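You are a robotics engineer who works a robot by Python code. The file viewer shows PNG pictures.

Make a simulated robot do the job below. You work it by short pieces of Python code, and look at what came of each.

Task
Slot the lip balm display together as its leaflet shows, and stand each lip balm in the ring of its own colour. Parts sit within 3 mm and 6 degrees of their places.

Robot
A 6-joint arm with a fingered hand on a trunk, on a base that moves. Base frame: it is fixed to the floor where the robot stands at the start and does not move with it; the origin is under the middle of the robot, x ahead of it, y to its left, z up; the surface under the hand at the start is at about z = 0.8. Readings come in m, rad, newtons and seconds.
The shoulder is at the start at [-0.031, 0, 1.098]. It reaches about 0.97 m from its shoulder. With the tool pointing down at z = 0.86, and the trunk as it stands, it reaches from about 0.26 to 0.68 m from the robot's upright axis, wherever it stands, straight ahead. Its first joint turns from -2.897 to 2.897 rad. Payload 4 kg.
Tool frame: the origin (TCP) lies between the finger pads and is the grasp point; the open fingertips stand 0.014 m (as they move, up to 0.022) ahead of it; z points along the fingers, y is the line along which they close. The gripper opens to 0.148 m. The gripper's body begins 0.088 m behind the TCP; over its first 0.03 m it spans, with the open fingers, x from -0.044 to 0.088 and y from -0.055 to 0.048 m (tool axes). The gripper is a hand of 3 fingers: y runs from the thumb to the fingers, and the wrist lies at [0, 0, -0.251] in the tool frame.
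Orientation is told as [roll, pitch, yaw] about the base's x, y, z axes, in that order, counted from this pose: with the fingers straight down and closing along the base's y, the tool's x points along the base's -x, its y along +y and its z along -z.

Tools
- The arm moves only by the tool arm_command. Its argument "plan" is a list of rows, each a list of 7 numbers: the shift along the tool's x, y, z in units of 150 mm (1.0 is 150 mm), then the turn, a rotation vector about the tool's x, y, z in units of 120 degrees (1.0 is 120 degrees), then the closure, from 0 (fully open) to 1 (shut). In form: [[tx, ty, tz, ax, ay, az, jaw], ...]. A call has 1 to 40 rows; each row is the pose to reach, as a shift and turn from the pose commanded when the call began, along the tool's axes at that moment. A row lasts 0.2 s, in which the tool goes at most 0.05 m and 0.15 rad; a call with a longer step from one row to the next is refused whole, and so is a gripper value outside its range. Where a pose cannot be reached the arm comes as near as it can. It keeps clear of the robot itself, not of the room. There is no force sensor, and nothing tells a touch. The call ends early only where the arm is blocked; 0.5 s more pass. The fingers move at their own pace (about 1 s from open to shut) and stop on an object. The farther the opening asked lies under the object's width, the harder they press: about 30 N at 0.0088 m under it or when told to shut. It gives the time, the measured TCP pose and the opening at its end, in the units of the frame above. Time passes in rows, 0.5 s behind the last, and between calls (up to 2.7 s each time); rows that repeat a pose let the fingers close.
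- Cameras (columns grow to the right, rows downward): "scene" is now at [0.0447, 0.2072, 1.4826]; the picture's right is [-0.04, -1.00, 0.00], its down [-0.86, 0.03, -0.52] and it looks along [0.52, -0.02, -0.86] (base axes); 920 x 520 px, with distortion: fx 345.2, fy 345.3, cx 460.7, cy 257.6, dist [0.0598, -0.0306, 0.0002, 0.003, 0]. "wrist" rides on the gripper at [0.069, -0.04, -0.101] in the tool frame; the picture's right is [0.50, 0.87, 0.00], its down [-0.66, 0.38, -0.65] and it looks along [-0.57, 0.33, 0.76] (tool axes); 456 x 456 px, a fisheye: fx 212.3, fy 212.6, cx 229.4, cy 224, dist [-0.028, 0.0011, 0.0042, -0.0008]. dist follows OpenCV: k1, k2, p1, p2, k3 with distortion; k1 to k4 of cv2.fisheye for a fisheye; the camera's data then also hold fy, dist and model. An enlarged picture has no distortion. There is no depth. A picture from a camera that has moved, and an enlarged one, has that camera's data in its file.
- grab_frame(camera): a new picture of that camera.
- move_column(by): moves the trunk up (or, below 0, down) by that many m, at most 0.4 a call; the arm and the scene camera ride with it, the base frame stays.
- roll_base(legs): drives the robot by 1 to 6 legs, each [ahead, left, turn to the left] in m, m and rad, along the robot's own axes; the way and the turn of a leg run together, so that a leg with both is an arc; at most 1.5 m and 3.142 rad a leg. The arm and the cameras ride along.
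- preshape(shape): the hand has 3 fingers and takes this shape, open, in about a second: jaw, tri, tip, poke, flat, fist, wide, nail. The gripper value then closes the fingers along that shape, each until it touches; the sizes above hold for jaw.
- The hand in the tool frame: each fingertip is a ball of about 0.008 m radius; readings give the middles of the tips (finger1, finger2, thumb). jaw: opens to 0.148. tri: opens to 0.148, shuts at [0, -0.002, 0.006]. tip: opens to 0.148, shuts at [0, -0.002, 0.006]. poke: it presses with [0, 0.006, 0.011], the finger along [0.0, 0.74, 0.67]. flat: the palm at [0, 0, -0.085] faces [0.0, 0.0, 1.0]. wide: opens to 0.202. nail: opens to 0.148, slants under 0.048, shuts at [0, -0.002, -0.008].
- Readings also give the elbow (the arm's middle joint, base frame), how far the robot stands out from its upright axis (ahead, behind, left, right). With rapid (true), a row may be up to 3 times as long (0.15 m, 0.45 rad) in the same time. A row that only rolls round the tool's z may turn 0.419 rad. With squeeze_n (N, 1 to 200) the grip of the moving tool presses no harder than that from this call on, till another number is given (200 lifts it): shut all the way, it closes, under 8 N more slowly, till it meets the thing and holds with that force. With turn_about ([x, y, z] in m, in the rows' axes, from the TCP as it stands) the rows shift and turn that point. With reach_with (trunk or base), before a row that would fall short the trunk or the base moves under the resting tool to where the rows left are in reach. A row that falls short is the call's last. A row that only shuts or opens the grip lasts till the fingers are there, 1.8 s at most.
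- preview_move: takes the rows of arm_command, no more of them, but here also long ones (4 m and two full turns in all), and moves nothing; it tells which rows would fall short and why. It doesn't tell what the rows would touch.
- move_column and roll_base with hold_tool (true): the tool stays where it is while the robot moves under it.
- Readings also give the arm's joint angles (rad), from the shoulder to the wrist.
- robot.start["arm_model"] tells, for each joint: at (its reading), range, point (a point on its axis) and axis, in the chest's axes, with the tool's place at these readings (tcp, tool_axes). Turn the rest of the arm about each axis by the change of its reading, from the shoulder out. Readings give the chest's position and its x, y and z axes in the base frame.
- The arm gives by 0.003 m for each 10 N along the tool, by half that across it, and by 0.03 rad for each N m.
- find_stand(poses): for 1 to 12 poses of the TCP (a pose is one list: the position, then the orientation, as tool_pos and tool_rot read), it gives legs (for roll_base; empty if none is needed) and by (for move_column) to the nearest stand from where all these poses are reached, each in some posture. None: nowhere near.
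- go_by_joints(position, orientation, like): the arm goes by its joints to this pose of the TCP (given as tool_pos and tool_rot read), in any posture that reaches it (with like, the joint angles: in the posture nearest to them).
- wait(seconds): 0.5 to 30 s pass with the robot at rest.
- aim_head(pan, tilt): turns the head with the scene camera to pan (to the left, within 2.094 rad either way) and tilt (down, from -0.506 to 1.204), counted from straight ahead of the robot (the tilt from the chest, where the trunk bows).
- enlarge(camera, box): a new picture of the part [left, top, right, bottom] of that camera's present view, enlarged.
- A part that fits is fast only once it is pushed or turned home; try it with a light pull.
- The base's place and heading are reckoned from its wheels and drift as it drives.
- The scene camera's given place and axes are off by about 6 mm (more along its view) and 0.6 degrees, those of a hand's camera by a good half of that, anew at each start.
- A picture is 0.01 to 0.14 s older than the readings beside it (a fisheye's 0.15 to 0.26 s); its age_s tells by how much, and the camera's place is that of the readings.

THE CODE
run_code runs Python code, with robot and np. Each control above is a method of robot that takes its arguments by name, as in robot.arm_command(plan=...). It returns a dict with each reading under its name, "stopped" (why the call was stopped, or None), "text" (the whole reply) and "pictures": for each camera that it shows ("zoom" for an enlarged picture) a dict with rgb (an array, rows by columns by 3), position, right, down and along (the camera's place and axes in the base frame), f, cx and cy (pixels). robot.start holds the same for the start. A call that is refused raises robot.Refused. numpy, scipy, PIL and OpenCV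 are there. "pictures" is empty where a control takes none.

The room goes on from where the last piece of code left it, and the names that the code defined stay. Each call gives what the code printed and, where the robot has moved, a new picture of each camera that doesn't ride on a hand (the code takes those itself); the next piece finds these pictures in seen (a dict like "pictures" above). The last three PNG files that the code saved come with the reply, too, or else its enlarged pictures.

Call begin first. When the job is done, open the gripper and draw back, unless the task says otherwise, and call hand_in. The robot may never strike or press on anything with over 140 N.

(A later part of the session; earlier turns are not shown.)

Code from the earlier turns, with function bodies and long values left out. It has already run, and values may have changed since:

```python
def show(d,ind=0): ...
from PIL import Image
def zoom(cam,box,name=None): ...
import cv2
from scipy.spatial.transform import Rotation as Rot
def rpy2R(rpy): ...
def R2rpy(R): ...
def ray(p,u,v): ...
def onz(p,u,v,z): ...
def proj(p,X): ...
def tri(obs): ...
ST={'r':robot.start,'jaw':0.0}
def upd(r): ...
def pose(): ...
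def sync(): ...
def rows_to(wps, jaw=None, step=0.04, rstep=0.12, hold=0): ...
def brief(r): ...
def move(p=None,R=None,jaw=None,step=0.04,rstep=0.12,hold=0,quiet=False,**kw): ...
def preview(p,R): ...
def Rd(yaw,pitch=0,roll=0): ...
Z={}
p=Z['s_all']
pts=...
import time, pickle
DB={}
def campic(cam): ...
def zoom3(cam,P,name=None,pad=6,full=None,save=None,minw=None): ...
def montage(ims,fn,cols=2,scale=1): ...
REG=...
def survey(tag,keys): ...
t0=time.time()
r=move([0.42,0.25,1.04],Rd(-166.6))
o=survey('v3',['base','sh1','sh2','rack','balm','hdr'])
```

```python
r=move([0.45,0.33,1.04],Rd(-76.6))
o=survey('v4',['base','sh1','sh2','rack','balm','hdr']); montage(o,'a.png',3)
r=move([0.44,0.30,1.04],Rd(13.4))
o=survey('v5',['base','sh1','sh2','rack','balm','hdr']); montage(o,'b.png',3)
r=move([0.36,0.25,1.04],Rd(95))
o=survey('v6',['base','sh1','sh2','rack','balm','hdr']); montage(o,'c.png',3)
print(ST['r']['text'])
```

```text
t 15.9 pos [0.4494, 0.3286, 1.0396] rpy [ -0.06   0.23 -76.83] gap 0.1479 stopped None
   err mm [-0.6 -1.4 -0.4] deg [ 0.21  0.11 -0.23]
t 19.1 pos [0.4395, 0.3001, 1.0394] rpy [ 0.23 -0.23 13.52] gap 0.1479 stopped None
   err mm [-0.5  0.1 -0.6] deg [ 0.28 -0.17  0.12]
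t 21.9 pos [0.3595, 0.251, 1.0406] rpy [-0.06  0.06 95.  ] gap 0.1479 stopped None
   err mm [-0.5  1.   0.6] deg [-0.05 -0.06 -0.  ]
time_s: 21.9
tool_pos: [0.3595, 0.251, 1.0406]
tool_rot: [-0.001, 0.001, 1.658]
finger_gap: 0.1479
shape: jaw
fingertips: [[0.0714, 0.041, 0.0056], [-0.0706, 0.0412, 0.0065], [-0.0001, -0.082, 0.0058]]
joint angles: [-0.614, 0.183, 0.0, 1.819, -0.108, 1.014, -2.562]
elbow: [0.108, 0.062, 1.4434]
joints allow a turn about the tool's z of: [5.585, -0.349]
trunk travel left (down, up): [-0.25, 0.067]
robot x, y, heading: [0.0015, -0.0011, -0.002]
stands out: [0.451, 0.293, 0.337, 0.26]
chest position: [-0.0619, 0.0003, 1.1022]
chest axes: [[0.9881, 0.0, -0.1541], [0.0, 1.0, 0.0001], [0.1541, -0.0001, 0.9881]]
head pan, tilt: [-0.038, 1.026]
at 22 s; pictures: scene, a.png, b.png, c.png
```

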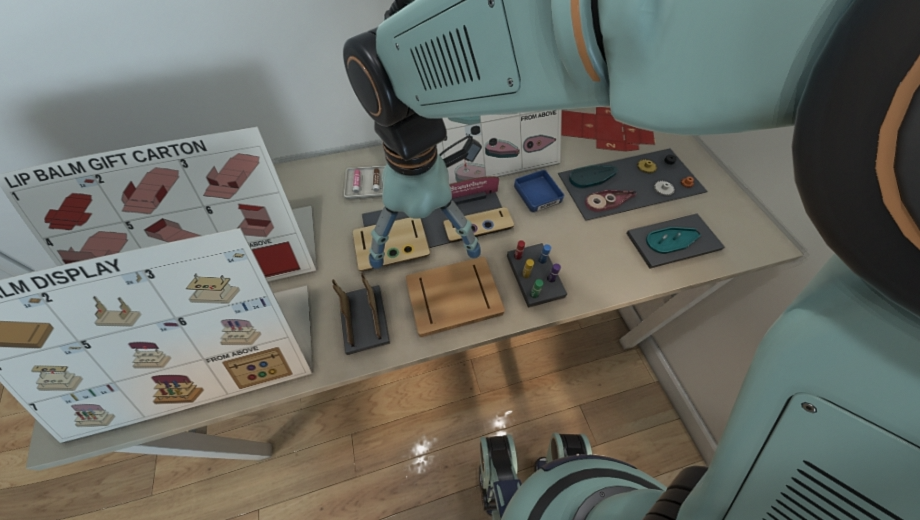

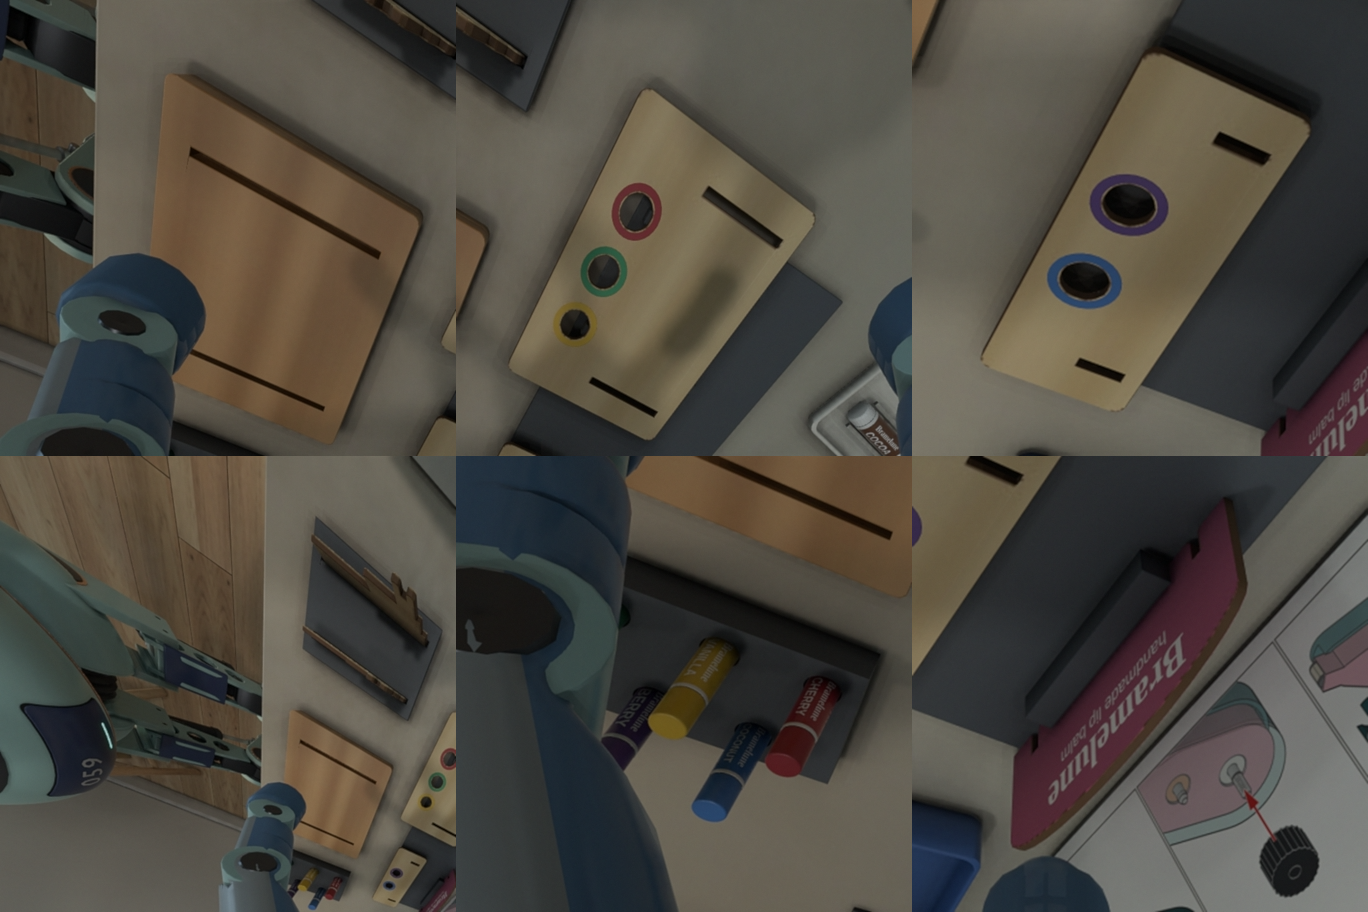

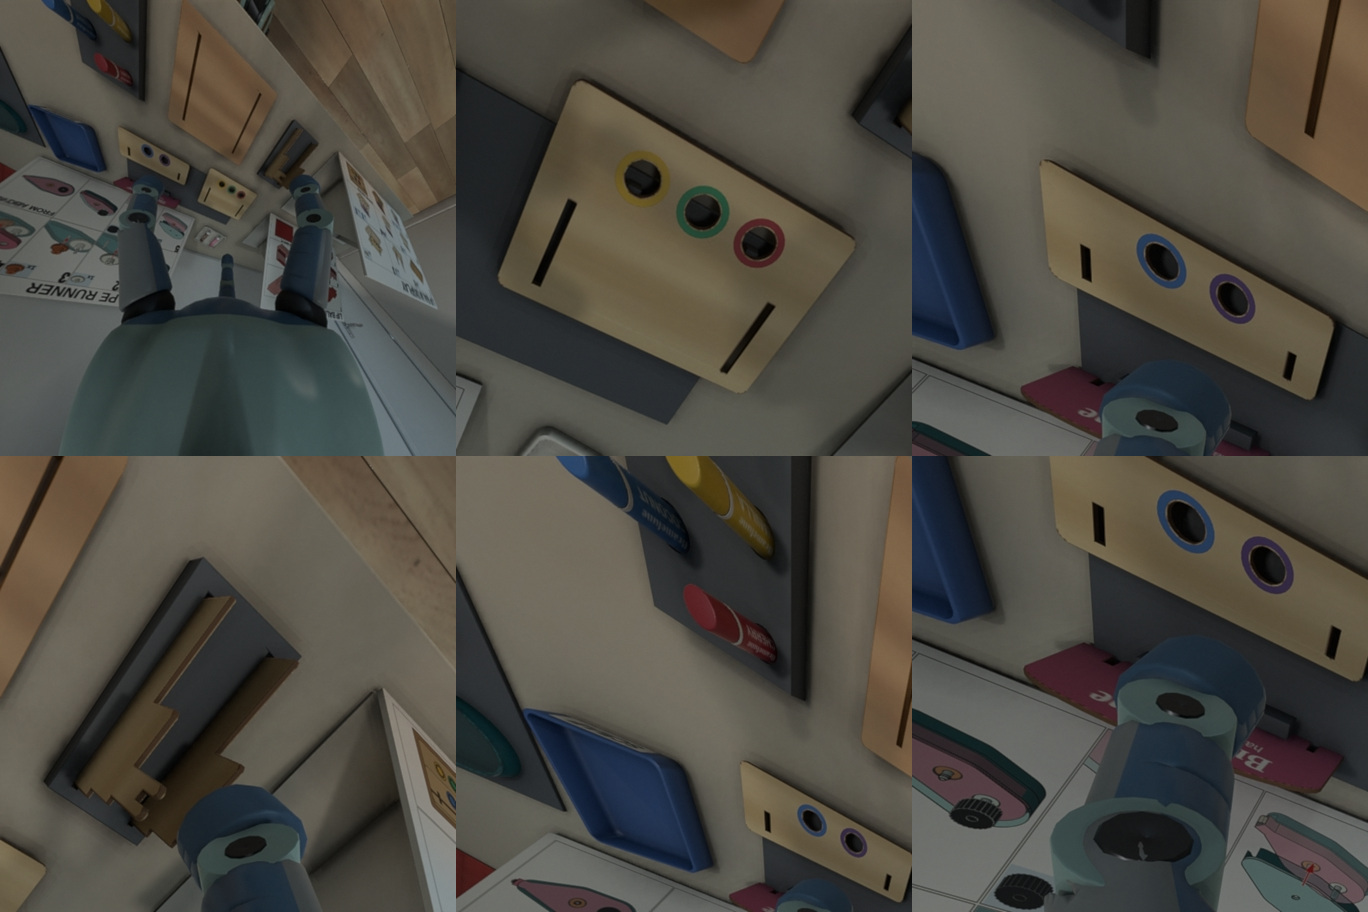

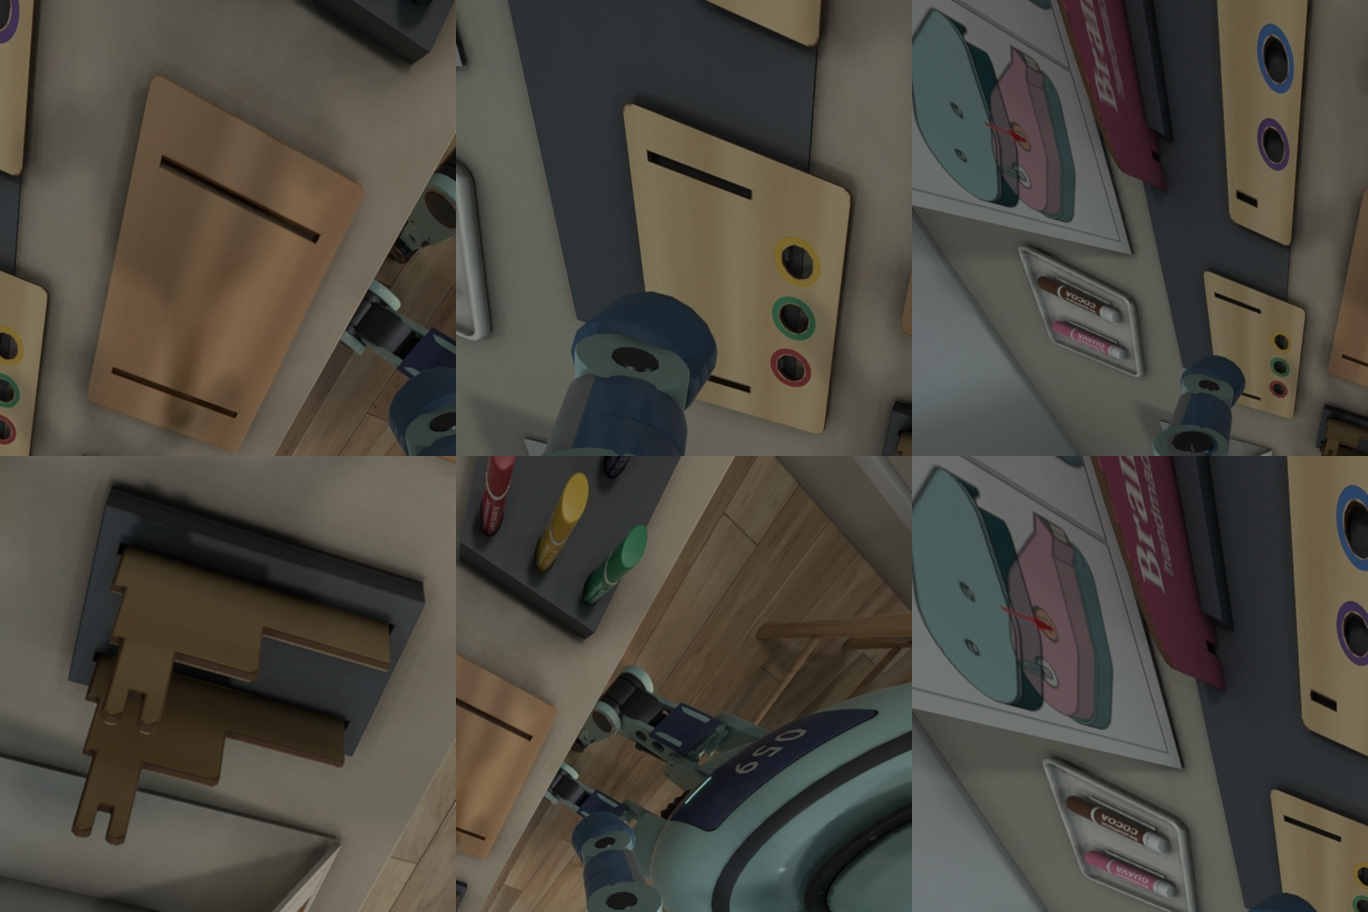

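```python
def camR(p): 
    M=np.stack([p['right'],p['down'],p['along']],1); U,_,Vt=np.linalg.svd(M); return U@Vt
for v in range(1,7):
    p=DB[f'v{v}_base']
    print(v,p['tR'].T@(p['position']-p['tp']),np.degrees(Rot.from_matrix(p['tR'].T@camR(p)).as_rotvec()))
D=DB
ob=dict(
 Rf=[('v1_base',181,149),('v2_base',154,355),('v3_base',262,391),('v6_base',318,238)],
 Rb=[('v1_base',119,320),('v2_base',269,418),('v3_base',360,259),('v4_base',324,408),('v6_base',162,161)],
 Lf=[('v1_base',360,265),('v2_base',206,164),('v3_base',91,307),('v4_base',191,152),('v6_base',237,414)],
 Lb=[('v1_base',276,399),('v2_base',345,272),('v3_base',168,140),('v4_base',379,256),('v6_base',113,371)],
 yel=[('v1_sh1',190,171),('v4_sh1',119,324),('v5_sh1',186,178),('v6_sh1',341,261),('v2_sh1',56,340)],
 grn=[('v1_sh1',253,199),('v4_sh1',148,271),('v5_sh1',247,212),('v6_sh1',338,318),('v2_sh1',79,307)],
 red=[('v1_sh1',313,225),('v4_sh1',180,211),('v5_sh1',303,242),('v6_sh1',335,367),('v2_sh1',105,269)],
 s1Rf=[('v1_sh1',116,189),('v4_sh1',135,380),('v5_sh1',116,201),('v6_sh1',295,195)],
 s1Rb=[('v1_sh1',75,258),('v4_sh1',200,414),('v5_sh1',81,285),('v6_sh1',192,155)],
 s1Lf=[('v1_sh1',328,278),('v4_sh1',249,191),('v5_sh1',315,305),('v6_sh1',294,388)],
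 s1Lb=[('v1_sh1',277,335),('v4_sh1',324,244),('v5_sh1',268,373)],
 blu=[('v1_sh2',218,220),('v2_sh2',151,302),('v3_sh2',189,342),('v4_sh2',172,281),('v5_sh2',249,261),('v6_sh2',363,58)],
 pur=[('v1_sh2',301,256),('v2_sh2',208,226),('v3_sh2',142,303),('v4_sh2',217,204),('v5_sh2',320,298),('v6_sh2',360,146)],
 s2Lf=[('v1_sh2',370,309),('v2_sh2',301,159),('v3_sh2',111,235),('v4_sh2',305,138),('v5_sh2',380,354)],
 s2Lb=[('v1_sh2',362,333),('v2_sh2',344,180),('v3_sh2',136,197),('v4_sh2',356,160),('v5_sh2',377,380)],
 s2Rf=[('v2_sh2',127,384),('v4_sh2',166,362),('v5_sh2',173,247)],
 s2Rb=[('v2_sh2',165,400),('v4_sh2',211,378),('v5_sh2',175,280)],
)
P0={}
for k,o in ob.items():
    X,res=tri([(DB[n],u,v) for n,u,v in o]); P0[k]=X; print(k,X,res)
```

```text
1 [ 0.0698 -0.0403 -0.0985] [-36.9784 -21.2587  57.5207]
2 [ 0.0682 -0.039  -0.0975] [-36.9796 -21.5246  57.3587]
3 [ 0.0682 -0.0389 -0.1021] [-36.8611 -21.2233  57.3318]
4 [ 0.0698 -0.0401 -0.0999] [-36.9104 -21.4135  57.2762]
5 [ 0.0693 -0.0412 -0.0988] [-36.9985 -21.2784  57.257 ]
6 [ 0.0687 -0.0393 -0.1001] [-36.8591 -21.3161  57.2262]
Rf [0.3235 0.1363 0.8227] [1.64, 1.98, 3.21, 2.96]
Rb [0.4252 0.1631 0.823 ] [1.7, 2.59, 1.4, 1.49, 1.5]
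Lf [0.2943 0.252  0.8204] [1.37, 1.95, 3.31, 0.88, 3.68]
Lb [0.3962 0.2782 0.823 ] [1.83, 2.95, 1.19, 0.76, 2.24]
yel [0.4705 0.3073 0.8218] [0.71, 1.72, 2.63, 2.76, 2.24]
grn [0.4619 0.3399 0.8224] [0.57, 1.95, 2.37, 3.25, 2.53]
red [0.4531 0.3717 0.823 ] [0.85, 2.23, 2.5, 3.53, 2.87]
s1Rf [0.5015 0.2897 0.823 ] [0.46, 1.18, 3.03, 2.87]
s1Rb [0.5502 0.3029 0.8235] [0.93, 1.05, 2.47, 2.95]
s1Lf [0.4712 0.4027 0.8246] [0.9, 1.88, 2.83, 3.41]
s1Lb [0.5231 0.4171 0.8211] [0.79, 0.32, 1.08]
blu [0.534  0.1243 0.8228] [2.4, 3.29, 1.75, 1.67, 1.76, 4.42]
pur [0.5244 0.1628 0.8228] [1.97, 3.36, 0.93, 1.79, 1.92, 4.71]
s2Lf [0.5292 0.2024 0.8206] [2.03, 2.7, 0.7, 1.76, 1.12]
s2Lb [0.5464 0.2079 0.821 ] [2.01, 2.59, 1.23, 1.38, 1.0]
s2Rf [0.5619 0.0832 0.8148] [2.77, 1.22, 2.74]
s2Rb [0.5798 0.0886 0.8155] [2.58, 1.27, 2.35]
at 22 s; pictures: none, as the robot has not moved
```

```python
from scipy.optimize import least_squares
from scipy.ndimage import map_coordinates, gaussian_filter
def vkey(p): return (p['cam'],round(p['t'],2))
# corrected camera: mount correction (in camera frame) + per-view correction
CAL={'wrist':np.zeros(6),'scene':np.zeros(6)}
VC={}
def corr(p,cal=None,vc=None):
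    cal=CAL[p['cam']] if cal is None else cal
    vc=VC.get(vkey(p),np.zeros(6)) if vc is None else vc
    if '_R' not in p: p['_R']=camR(p)
    R=p['_R']; o=p['position']+R@cal[:3]; R=R@Rot.from_rotvec(cal[3:]).as_matrix()
    o=o+vc[:3]; R=Rot.from_rotvec(vc[3:]).as_matrix()@R
    q=dict(p); q['position']=o; q['right'],q['down'],q['along']=R.T; q.pop('_R',None)
    return q
views=sorted({vkey(DB[n]) for o in ob.values() for n,_,_ in o})
keys=list(ob)
def resid(x,sp=0.0007,sr=0.002):
    cal=x[:6]; vc={v:x[6+6*i:12+6*i] for i,v in enumerate(views)}; P=x[6+6*len(views):].reshape(-1,3)
    r=[cal[:3]/0.004,cal[3:]/0.007]
    for v in views: r+=[vc[v][:3]/sp,vc[v][3:]/sr]
    for k,X in zip(keys,P):
        for n,u,v in ob[k]:
            r.append((proj(corr(DB[n],cal,vc[vkey(DB[n])]),X)[0]-[u,v])/1.0)
    return np.concatenate(r)
x0=np.concatenate([np.zeros(6+6*len(views))]+[P0[k] for k in keys])
s=least_squares(resid,x0,loss='soft_l1',x_scale=1e-3)
x=s.x; print('cal',x[:3]*1000,np.degrees(x[3:6]))
for i,v in enumerate(views): VC[v]=x[6+6*i:12+6*i]; print(v,VC[v][:3]*1000,np.degrees(VC[v][3:]))
CAL['wrist']=x[:6].copy()
P1=dict(zip(keys,x[6+6*len(views):].reshape(-1,3)))
for k in keys: print(k,P1[k])
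r=resid(x)[6+6*len(views):]; print(np.sqrt(np.mean(r**2)),np.abs(r).max())
```

```text
cal [2.9171 0.0888 0.2812] [ 0.1032 -0.4686  0.0111]
('wrist', 6.2) [ 0.2764 -0.6371  0.1229] [-0.2185 -0.0511  0.0644]
('wrist', 9.4) [-0.3758  0.3565 -0.2066] [0.0973 0.1045 0.3774]
('wrist', 12.6) [-0.1301 -0.0136 -0.4537] [0.0105 0.0024 0.7674]
('wrist', 15.9) [ 0.3219 -0.2444  0.4661] [-0.0737 -0.1016 -0.0865]
('wrist', 19.1) [-0.1322  1.3613  0.6819] [ 0.1162  0.001  -0.5782]
('wrist', 21.9) [ 0.0395 -0.2372 -0.5222] [-0.0277  0.0165 -1.5724]
Rf [0.3229 0.1357 0.8197]
Rb [0.4255 0.1616 0.8203]
Lf [0.2948 0.2521 0.8193]
Lb [0.3973 0.2777 0.8203]
yel [0.4727 0.3074 0.8173]
grn [0.4644 0.3406 0.8175]
red [0.456  0.3732 0.8176]
s1Rf [0.5041 0.2885 0.8188]
s1Rb [0.5543 0.3014 0.8184]
s1Lf [0.4756 0.4041 0.8187]
s1Lb [0.5258 0.4172 0.818 ]
blu [0.5356 0.1211 0.8179]
pur [0.526  0.1602 0.8179]
s2Lf [0.5302 0.2017 0.818 ]
s2Lb [0.5475 0.2072 0.8188]
s2Rf [0.5586 0.0857 0.8183]
s2Rb [0.5766 0.0905 0.8184]
0.6408580987820245 2.2346276462398293
at 22 s; pictures: none, as the robot has not moved
```

```python
def settle(s=1.0,quiet=False):
    r=upd(robot.wait(seconds=s))
    if not quiet:
        pm,Rm=pose(); print('settled',r['tool_pos'],np.round(np.degrees(r['tool_rot']),2),'gap',r['finger_gap'],'err mm',np.round((pm-ST['cp'])*1000,2),'deg',np.round(np.degrees(Rot.from_matrix(Rm@ST['cR'].T).as_rotvec()),2))
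    return r
LOG={}
def survey(tag,keys,maxang=52):
    full=campic('wrist'); out=[]
    LOG[tag]=dict(r=ST['r'],cp=ST['cp'].copy(),cR=ST['cR'].copy(),full=full)
    for k in keys:
        c=np.array(REG[k])-full['position']; ang=np.degrees(np.arccos(c@full['along']/np.linalg.norm(c,axis=1)))
        if ang.max()>maxang: continue
        out.append(zoom3('wrist',REG[k],tag+'_'+k,full=full,pad=3))
    print(tag,[k for k in DB if k.startswith(tag+'_')])
    return out
ALL=['base','sh1','sh2','rack','balm','hdr']
out=[]
settle(); out+=survey('w1',ALL)
move([0.33,0.17,1.04],Rd(60),quiet=True); settle(); out+=survey('w2',ALL)
move([0.33,0.22,1.03],Rd(13.4),quiet=True); settle(); out+=survey('w3',ALL)
move([0.42,0.30,1.03],Rd(-10),quiet=True); settle(); out+=survey('w4',ALL)
montage(out,'a.png',4,0.75)
out=[]
move([0.42,0.22,1.02],Rd(-76.6),quiet=True); settle(); out+=survey('w5',ALL)
move([0.48,0.22,1.03],Rd(-130),quiet=True); settle(); out+=survey('w6',ALL)
move([0.40,0.22,1.03],Rd(-175),quiet=True); settle(); out+=survey('w7',ALL)
montage(out,'b.png',4,0.75)
```

```text
settled [0.3597, 0.2513, 1.0407] [-0.06  0.06 94.88] gap 0.1479 err mm [-0.3  1.3  0.7] deg [-0.05 -0.06 -0.12]
w1 ['w1_base', 'w1_sh1', 'w1_rack']
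settled [0.3294, 0.1693, 1.0405] [-0.11 -0.06 60.16] gap 0.1479 err mm [-0.6 -0.7  0.5] deg [-0.01 -0.13  0.16]
w2 ['w2_base', 'w2_sh1', 'w2_rack']
settled [0.3306, 0.2192, 1.0313] [-0.11 -0.11 13.24] gap 0.1479 err mm [ 0.6 -0.8  1.3] deg [-0.09 -0.14 -0.16]
w3 ['w3_base', 'w3_sh1', 'w3_sh2', 'w3_rack', 'w3_hdr']
settled [0.4197, 0.3001, 1.0297] [ 0.17  0.29 -9.8 ] gap 0.1479 err mm [-0.3  0.1 -0.3] deg [0.22 0.25 0.2 ]
w4 ['w4_sh1', 'w4_sh2', 'w4_hdr']
settled [0.4198, 0.2203, 1.0204] [  0.06   0.11 -76.6 ] gap 0.1479 err mm [-0.2  0.3  0.4] deg [ 0.12 -0.03 -0.  ]
w5 ['w5_base', 'w5_sh2', 'w5_balm', 'w5_hdr']
settled [0.4799, 0.2195, 1.0282] [  -0.17    0.   -129.77] gap 0.1479 err mm [-0.1 -0.5 -1.8] deg [0.11 0.13 0.23]
w6 ['w6_base', 'w6_sh2', 'w6_balm', 'w6_hdr']
settled [0.3981, 0.22, 1.0295] [  -0.11    0.29 -175.1 ] gap 0.1479 err mm [-1.9  0.  -0.5] deg [ 0.14 -0.28 -0.1 ]
w7 ['w7_base', 'w7_sh2', 'w7_balm']
at 40 s; pictures: scene, a.png, b.png
```

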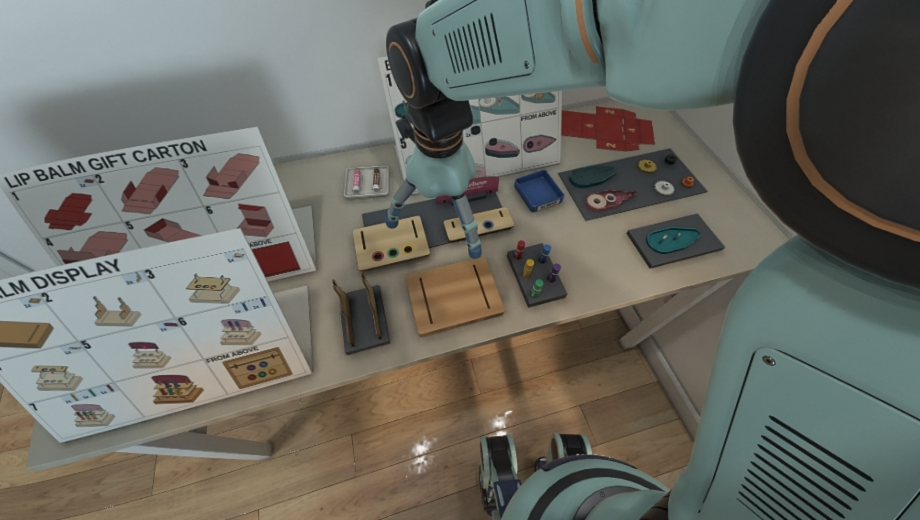

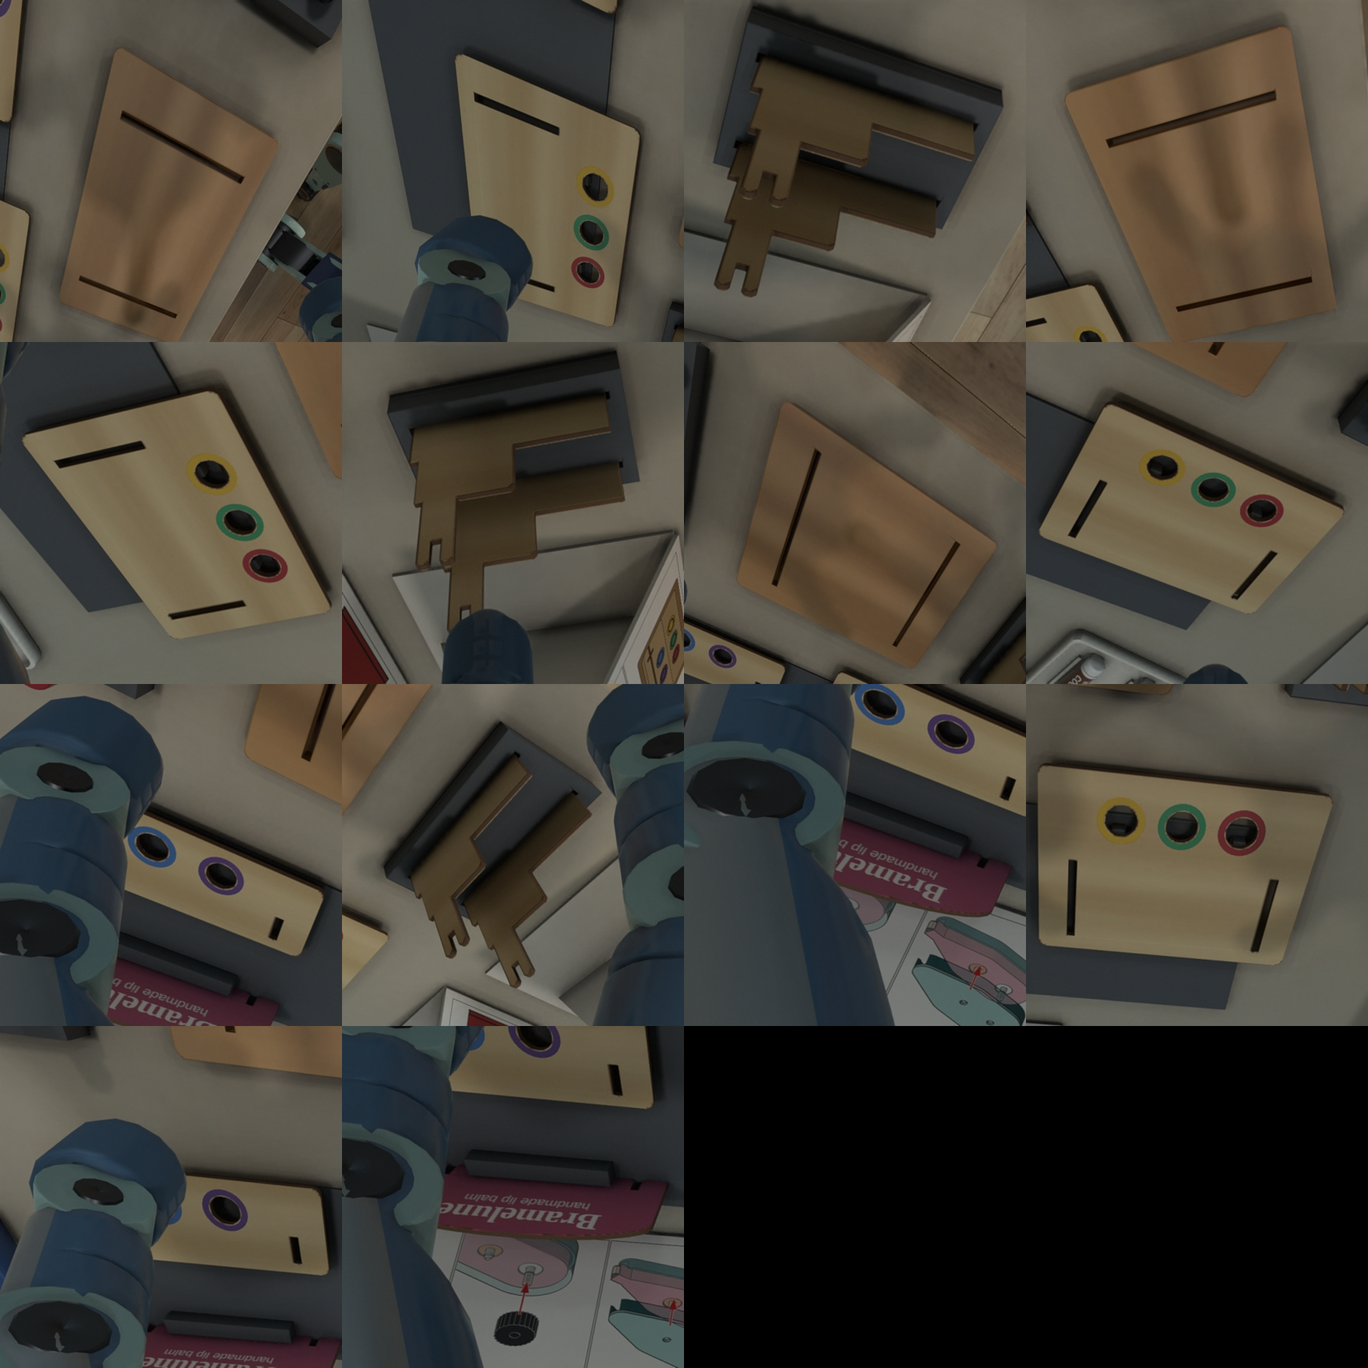

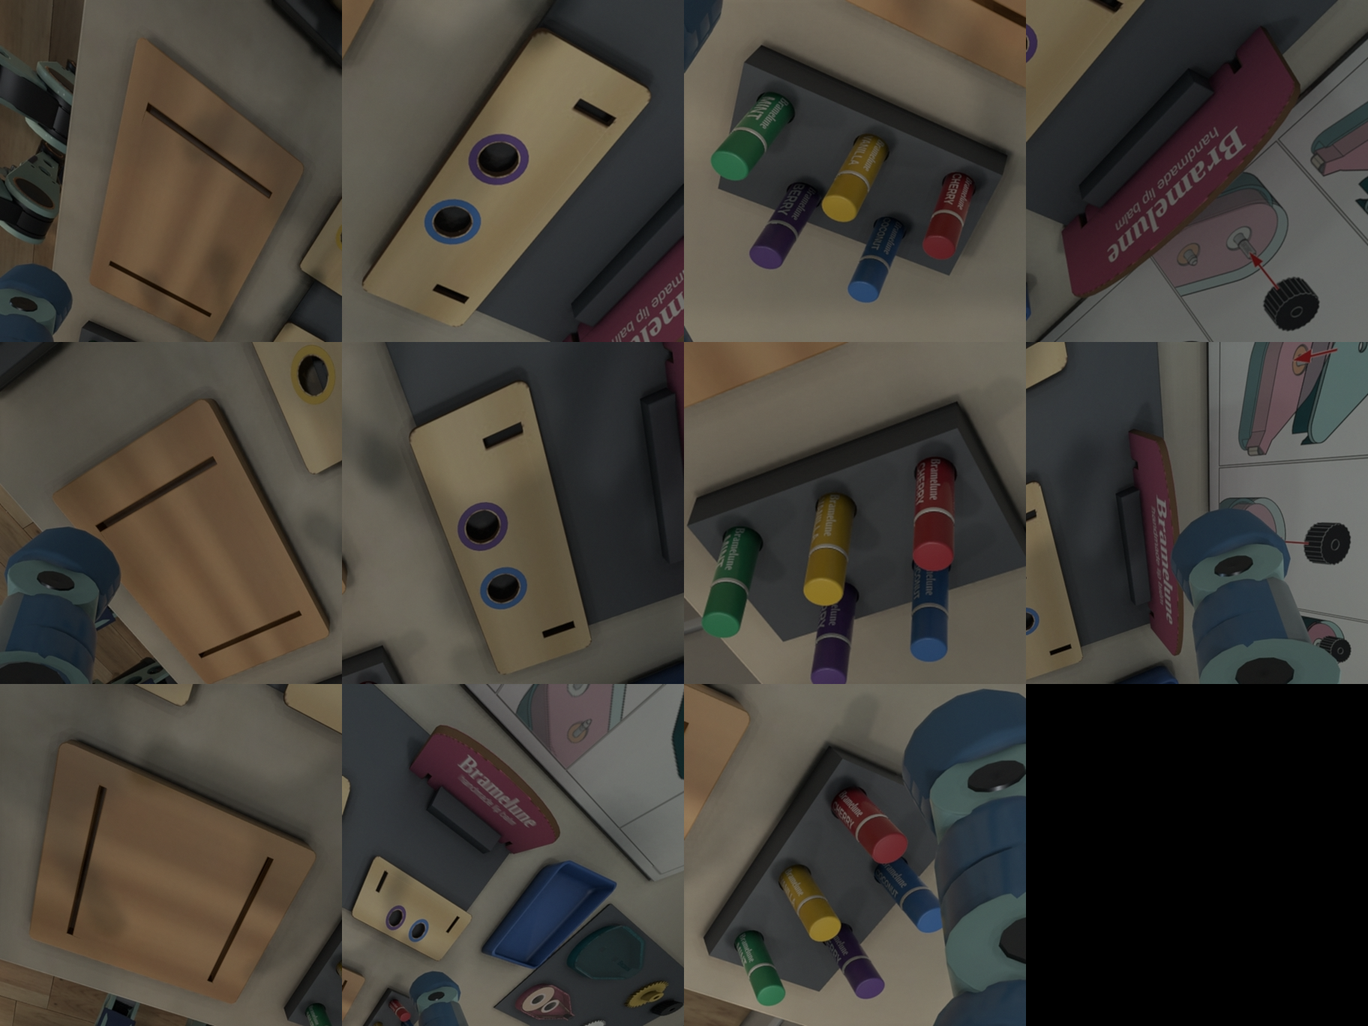

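```python
def Rz(a): return Rot.from_euler('z',a).as_matrix()
def seg(a,b,n,inw,m=0.1):
    a=np.array(a,float);b=np.array(b,float);t=np.linspace(m,1-m,n)[:,None]
    T=(b-a)/np.linalg.norm(b-a)
    return a+(b-a)*t,np.tile(T,(n,1)),np.tile(np.array(inw,float),(n,1))
def cat(L): return tuple(np.concatenate([l[i] for l in L]) for i in range(3))
def rect(u0,u1,v0,v1,nu,nv,z=0,mu=0.08,mv=0.3):
    return cat([seg([u0,v0,z],[u1,v0,z],nu,[0,1,0],mu),seg([u0,v1,z],[u1,v1,z],nu,[0,-1,0],mu),
                seg([u0,v0,z],[u0,v1,z],nv,[1,0,0],mv),seg([u1,v0,z],[u1,v1,z],nv,[-1,0,0],mv)])
def circ(u,v,r,n=20,z=0):
    a=np.arange(n)*2*np.pi/n; c=np.stack([np.cos(a),np.sin(a),0*a],1)
    return np.array([u,v,z])+r*c,np.stack([-np.sin(a),np.cos(a),0*a],1),-c
def xf(F,o,R): return F[0]@R.T+o,F[1]@R.T,F[2]@R.T
def imgf(p):
    if '_im' not in p: p['_im']=np.stack([gaussian_filter(p['rgb'][...,c].astype(float),0.6) for c in range(3)],0)
    return p['_im']
def iswood(c): return (c[...,0]>c[...,2]*1.25+4)&(c[...,0]>=c[...,1]*0.98)&(c[...,0]>45)&(c[...,1]>c[...,0]*0.55)
def meas(p,q,F,mode,rng=4,thr=4):
    X,T,N=F; uv=proj(q,X); t=proj(q,X+1e-4*T)-uv; t/=np.linalg.norm(t,axis=1)[:,None]
    n=np.stack([-t[:,1],t[:,0]],1); n*=np.sign(np.sum(n*(proj(q,X+1e-4*N)-uv),1))[:,None]
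    im=imgf(p); H,W=im.shape[1:]
    s=np.arange(-rng-3,rng+3.01,0.25)
    G=uv[:,None,None,:]+s[None,:,None,None]*n[:,None,None,:]+np.array([-1,0,1.])[None,None,:,None]*t[:,None,None,:]
    ok=(G[...,0].min((1,2))>0)&(G[...,0].max((1,2))<W-1)&(G[...,1].min((1,2))>0)&(G[...,1].max((1,2))<H-1)&((X-q['position'])@q['along']>0)
    pr=np.stack([map_coordinates(im[c],[G[...,1],G[...,0]],order=1,mode='nearest').mean(2) for c in range(3)],-1)
    g=(pr[:,4:]-pr[:,:-4]); sg=s[2:-2]
    if mode=='slot': sc=-g.mean(-1)
    elif mode=='out': sc=g[...,0]*0.8+g[...,1]*0.4-g[...,2]*0.4
    elif callable(mode): sc=mode(g)
    else: sc=np.linalg.norm(g,axis=-1)
    sc=np.where(np.abs(sg)[None]<=rng,sc,-1e3)
    k=sc.argmax(1); i=np.arange(len(k)); pk=sc[i,k]
    a,b=sc[i,np.clip(k-1,0,len(sg)-1)],sc[i,np.clip(k+1,0,len(sg)-1)]
    ok&=(pk>thr)&(a>-999)&(b>-999)
    d=sg[k]+0.25*0.5*(a-b)/np.minimum(a-2*pk+b,-1e-9)
    cout=pr[i,np.clip(k+2-9,0,len(s)-1)]; cin=pr[i,np.clip(k+2+9,0,len(s)-1)]
    if mode in('slot','ring'): ok&=iswood(cout)
    if mode=='out': ok&=iswood(cin)&~((cout[:,2]>cout[:,0]*1.5))
    return ok,uv+d[:,None]*n,n
def fit(model,par,free,pics,rng=4,views_free=True,cal_free=(),prior=None,sp=0.0007,sr=0.002,iters=2,sig=0.5,verbose=True,thr=4):
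    # model(par)-> {name:(F,mode,weight)}
    par=dict(par)
    for it in range(iters):
        M=model(par); obs=[]
        for p in pics:
            q=corr(p); o=[]
            for nme,(F,mode,w) in M.items():
                if 'only' in p and not any(nme.startswith(z) for z in p['only']): continue
                ok,uv,n=meas(p,q,F,mode,rng if it==0 else min(rng,2.5),thr)
                if ok.sum()>=1: o.append((nme,ok,uv[ok],n[ok],w))
            if o: obs.append((p,o))
        vs=sorted({vkey(p) for p,_ in obs}) if views_free else []
        x0=np.concatenate([[par[k] for k in free]]+[CAL[c] for c in cal_free]+[VC.get(v,np.zeros(6)) for v in vs]+[[]])
        nf=len(free); nc=6*len(cal_free)
        def unpack(x):
            pp=dict(par); pp.update(zip(free,x[:nf]))
            cal={c:x[nf+6*i:nf+6*i+6] for i,c in enumerate(cal_free)}
            vc={v:x[nf+nc+6*i:nf+nc+6*i+6] for i,v in enumerate(vs)}
            return pp,cal,vc
        def res(x,raw=False):
            pp,cal,vc=unpack(x); M=model(pp); r=[]; pr=[np.zeros(0)]
            for p,o in obs:
                q=corr(p,cal.get(p['cam']),vc.get(vkey(p)))
                X=np.concatenate([M[nme][0][0][ok] for nme,ok,_,_,_ in o])
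                e=np.sum((proj(q,X)-np.concatenate([z[2] for z in o]))*np.concatenate([z[3] for z in o]),1)
                if raw: r.append(e); continue
                e=e/sig; e=np.sign(e)*np.sqrt(4*np.log1p(e*e/4))
                r.append(e*np.concatenate([np.full(len(z[2]),z[4]) for z in o]))
            if raw: return r
            for c in cal: pr+=[cal[c][:3]/0.005,cal[c][3:]/0.01]
            for v in vc:
                k=LOOSE.get(v,1); pr+=[vc[v][:3]/sp/k,vc[v][3:]/sr/k]
            if prior:
                pr.append(np.array([(pp[k]-m)/sd for k,(m,sd) in prior.items()]))
            return np.concatenate(r+pr)
        s=least_squares(res,x0,x_scale=1e-3,diff_step=None,max_nfev=30)
        par,cal,vc=unpack(s.x); CAL.update({c:v.copy() for c,v in cal.items()}); VC.update({c:v.copy() for c,v in vc.items()})
    rr=res(s.x,True); allr=np.concatenate(rr)
    try: sd=np.sqrt(np.diag(np.linalg.inv(s.jac.T@s.jac)))
    except: sd=np.zeros(len(s.x))
    if verbose:
        print('n',len(allr),'med|r|',round(np.median(np.abs(allr)),3),'rms',round(np.sqrt(np.mean(allr**2)),3),'per pic',[(len(e),round(float(np.median(np.abs(e))),2)) for e in rr])
        print('  '.join(f"{k}={np.degrees(par[k]):.2f}d({np.degrees(sd[i]):.2f})" if k.split('_')[-1] in('a','rx','ry','rz') else f"{k}={par[k]*1000:.2f}({sd[i]*1000:.2f})" for i,k in enumerate(free)))
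    return par
LOOSE={v:8 for v in views}
def overlay(p,M,scale=2,q=None):
    q=corr(p) if q is None else q
    im=np.array(Image.fromarray(p['rgb']).resize((p['rgb'].shape[1]*scale,p['rgb'].shape[0]*scale),Image.BICUBIC))
    im=(255*(im/255.)**0.75).astype(np.uint8)
    for nme,v in M.items():
        X=v[0][0] if isinstance(v,tuple) else v
        X=X[(X-q['position'])@q['along']>0.01]
        if len(X)==0: continue
        for u,w in (proj(q,X)+0.5)*scale-0.5:
            if abs(u)<1e4 and abs(w)<1e4: cv2.circle(im,(int(round(u*16)),int(round(w*16))),20,(0,255,255),-1,cv2.LINE_AA,4)
    return im
def base_loc(q):
    return dict(slots=(cat([rect(-q['b_sl']/2,q['b_sl']/2,s*q['b_sp']/2-q['b_sw']/2,s*q['b_sp']/2+q['b_sw']/2,12,2) for s in(-1,1)]),'slot',1),
                out=(rect(q['b_u0'],q['b_u1'],-q['b_w']/2,q['b_w']/2,8,8,0,.12,.12),'out',0.3))
def sh1_loc(q):
    return dict(slots=(cat([rect(-q['s1_sl']/2,q['s1_sl']/2,s*q['s1_sp']/2-q['s1_sw']/2,s*q['s1_sp']/2+q['s1_sw']/2,8,2) for s in(-1,1)]),'slot',1),
                rings=(cat([circ(q['s1_ru'],s*q['s1_rv'],q['rr']) for s in(-1,0,1)]),'ring',0.7),
                out=(rect(q['s1_u0'],q['s1_u1'],-q['s1_w']/2,q['s1_w']/2,8,8,0,.12,.12),'out',0.5))
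def sh2_loc(q):
    return dict(slots=(cat([rect(-q['s2_sl']/2,q['s2_sl']/2,s*q['s2_sp']/2-q['s2_sw']/2,s*q['s2_sp']/2+q['s2_sw']/2,4,2,0,.15) for s in(-1,1)]),'slot',1),
                rings=(cat([circ(q['s2_ru'],s*q['s2_rv'],q['rr']) for s in(-1,1)]),'ring',0.7),
                out=(rect(q['s2_u0'],q['s2_u1'],-q['s2_w']/2,q['s2_w']/2,5,8,0,.2,.12),'out',0.5))
def frame(q,k):
    return np.array([q[k+'_x'],q[k+'_y'],q[k+'_z']]),Rot.from_euler('xyz',[q.get(k+'_rx',0),q.get(k+'_ry',0),0]).as_matrix() if False else Rz(q[k+'_a'])@Rot.from_euler('xy',[q.get(k+'_rx',0),q.get(k+'_ry',0)]).as_matrix()
def place(loc,q,k):
    o,R=frame(q,k); return {k+'.'+n:(xf(F,o,R),m,w) for n,(F,m,w) in loc(q).items()}
def model3(q): return {**place(base_loc,q,'b'),**place(sh1_loc,q,'s1'),**place(sh2_loc,q,'s2')}
Q={}
for k,nm in (('b',['Rf','Rb','Lf','Lb']),('s1',['s1Rf','s1Rb','s1Lf','s1Lb']),('s2',['s2Rf','s2Rb','s2Lf','s2Lb'])):
    A=np.array([P1[n] for n in nm]); c=A.mean(0); v=(A[2]+A[3]-A[0]-A[1])/2
    Q.update({k+'_x':c[0],k+'_y':c[1],k+'_z':c[2],k+'_a':np.arctan2(-v[0],v[1]),k+'_sp':np.linalg.norm(v),k+'_sl':np.linalg.norm(A[1]+A[3]-A[0]-A[2])/2,k+'_sw':0.005})
def loc(k,X): o,R=frame(Q,k); return R.T@(X-o)
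print(loc('s1',P1['red']),loc('s1',P1['grn']),loc('s2',P1['pur']))
for n,k,pts in (('v3_base','b',[(125,80),(412,265),(288,421),(36,298)]),('v5_sh1','s1',[(120,80),(400,241),(288,394),(40,280)]),('v2_sh2','s2',[(262,67),(391,146),(158,435),(41,383)])):
    print([loc(k,onz(corr(DB[n]),u,v,Q[k+'_z'])) for u,v in pts])
print(Q)
```

```text
[-0.0523  0.0339 -0.0009] [-0.052   0.0002 -0.001 ] [-0.0231  0.02   -0.0005]
[array([0.066 , 0.0886, 0.    ]), array([ 0.0648, -0.0874,  0.    ]), array([-0.0659, -0.0888,  0.    ]), array([-0.0642,  0.0909,  0.    ])]
[array([-0.0765, -0.0793,  0.    ]), array([-0.0779,  0.0769,  0.    ]), array([0.0337, 0.0795, 0.    ]), array([ 0.0339, -0.0797,  0.    ])]
[array([-0.0419,  0.0792,  0.    ]), array([0.0153, 0.0791, 0.    ]), array([ 0.0179, -0.079 ,  0.    ]), array([-0.0424, -0.0786,  0.    ])]
{'b_x': np.float64(0.36015025315936794), 'b_y': np.float64(0.20676097828726905), 'b_z': np.float64(0.8199030720958478), 'b_a': np.float64(0.23765376910352684), 'b_sp': np.float64(0.11964559249999512), 'b_sl': np.float64(0.10576389529658538), 'b_sw': 0.005, 's1_x': np.float64(0.51495401545181), 's1_y': np.float64(0.3528098732943197), 's1_z': np.float64(0.8184786038099826), 's1_a': np.float64(0.24167840467063048), 's1_sp': np.float64(0.11918942484796302), 's1_sl': np.float64(0.05188118558485134), 's1_sw': 0.005, 's2_x': np.float64(0.5532285241651862), 's2_y': np.float64(0.14631014027814734), 's2_z': np.float64(0.8183974328031032), 's2_a': np.float64(0.24154574731342185), 's2_sp': np.float64(0.11982899849159288), 's2_sl': np.float64(0.018377894482315835), 's2_sw': 0.005}
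at 40 s; pictures: none, as the robot has not moved
```

```python
Q.update(b_u0=-0.066,b_u1=0.066,b_w=0.18,s1_ru=-0.052,s1_rv=0.034,rr=0.0145,s1_u0=-0.078,s1_u1=0.034,s1_w=0.16,s2_ru=-0.023,s2_rv=0.02,s2_u0=-0.043,s2_u1=0.017,s2_w=0.16)
pics=[]
for n,p in DB.items():
    k=n.split('_')[1]
    if k in('base','sh1','sh2') and p['f']>330:
        p['only']=['b.','s1.','s2.'] ; pics.append(p)
print(len(pics))
t0=time.time()
wv=[p for p in pics if vkey(p) not in LOOSE]
Q=fit(model3,Q,['rr'],pics,rng=6,iters=2)
free=[k for k in Q]
Q=fit(model3,Q,free,pics,rng=4,cal_free=('wrist',),iters=2)
print(time.time()-t0)
print('cal',CAL['wrist'][:3]*1000,np.degrees(CAL['wrist'][3:]))
for v in sorted(VC): print(v,VC[v][:3]*1000,np.degrees(VC[v][3:]))
M=model3(Q)
montage([overlay(DB[n],M) for n in('w3_base','w4_sh1','w5_sh2','w7_base')],'a.png',2,0.8)
```

```text
28
n 2853 med|r| 0.212 rms 0.588 per pic [(114, 0.24), (134, 0.19), (93, 0.15), (119, 0.2), (90, 0.17), (84, 0.34), (84, 0.13), (69, 0.33), (133, 0.29), (90, 0.15), (133, 0.22), (105, 0.19), (124, 0.22), (117, 0.16), (99, 0.3), (111, 0.2), (94, 0.31), (124, 0.19), (113, 0.22), (129, 0.17), (78, 0.15), (126, 0.29), (52, 0.16), (88, 0.28), (90, 0.2), (95, 0.4), (90, 0.19), (75, 0.22)]
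rr=13.40(0.01)
n 3050 med|r| 0.13 rms 0.219 per pic [(123, 0.12), (141, 0.12), (95, 0.11), (127, 0.16), (94, 0.08), (94, 0.15), (86, 0.07), (81, 0.16), (134, 0.17), (91, 0.11), (135, 0.14), (109, 0.12), (134, 0.12), (122, 0.12), (110, 0.13), (116, 0.13), (110, 0.14), (135, 0.12), (122, 0.13), (139, 0.12), (81, 0.13), (133, 0.17), (58, 0.15), (103, 0.16), (92, 0.12), (105, 0.14), (90, 0.15), (90, 0.09)]
b_x=359.85(0.40)  b_y=206.76(0.37)  b_z=817.61(5.32)  b_a=13.98d(0.30)  b_sp=120.52(0.73)  b_sl=107.45(0.65)  b_sw=4.86(0.04)  s1_x=515.33(1.06)  s1_y=354.24(1.08)  s1_z=815.87(5.33)  s1_a=13.95d(0.30)  s1_sp=120.17(0.73)  s1_sl=52.57(0.33)  s1_sw=5.12(0.05)  s2_x=554.02(1.09)  s2_y=146.39(1.02)  s2_z=815.72(5.33)  s2_a=13.97d(0.30)  s2_sp=120.43(0.73)  s2_sl=19.19(0.13)  s2_sw=5.31(0.06)  b_u0=-68.41(0.43)  b_u1=68.30(0.42)  b_w=180.07(1.10)  s1_ru=-52.41(0.32)  s1_rv=34.19(0.21)  rr=13.49(0.08)  s1_u0=-78.35(0.48)  s1_u1=35.72(0.24)  s1_w=160.51(0.97)  s2_ru=-22.95(0.14)  s2_rv=20.10(0.12)  s2_u0=-42.82(0.27)  s2_u1=16.94(0.12)  s2_w=160.79(0.98)
50.34388518333435
cal [1.9477 0.1939 0.1835] [ 0.2508 -0.1034 -0.0475]
('wrist', 6.2) [ 1.0421 -2.5744  0.9268] [-0.0478  0.0223  0.1119]
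('wrist', 9.4) [0.8771 0.0935 0.4248] [0.0876 0.4031 0.2937]
('wrist', 12.6) [-2.4713  0.5486 -1.2771] [ 0.0056 -0.155   1.041 ]
('wrist', 15.9) [0.4368 0.9292 0.9316] [-0.1491 -0.0324 -0.2279]
('wrist', 19.1) [0.3632 3.5136 1.3243] [-0.0444  0.0416 -0.8253]
('wrist', 21.9) [-0.5502  0.0997 -0.5326] [ 0.0228 -0.0366 -1.7612]
('wrist', 22.9) [ 0.3475 -0.031   0.3132] [-0.0063 -0.0439 -0.0829]
('wrist', 25.6) [ 0.0866 -0.0359 -0.0394] [0.0094 0.0047 0.0021]
('wrist', 28.4) [-0.246   0.1093  0.1608] [ 0.0039  0.0513 -0.019 ]
('wrist', 30.8) [-0.3679  0.3591 -0.0947] [ 0.054   0.0069 -0.0128]
('wrist', 34.1) [ 0.3775 -0.3255 -0.0069] [-0.0246 -0.0377  0.0179]
('wrist', 37.0) [-0.4482 -0.2538 -0.2735] [-0.0175  0.0847  0.0427]
('wrist', 39.9) [ 0.2567  0.1407 -0.0868] [ 0.0147 -0.0326  0.0722]
at 40 s; pictures: a.png
```

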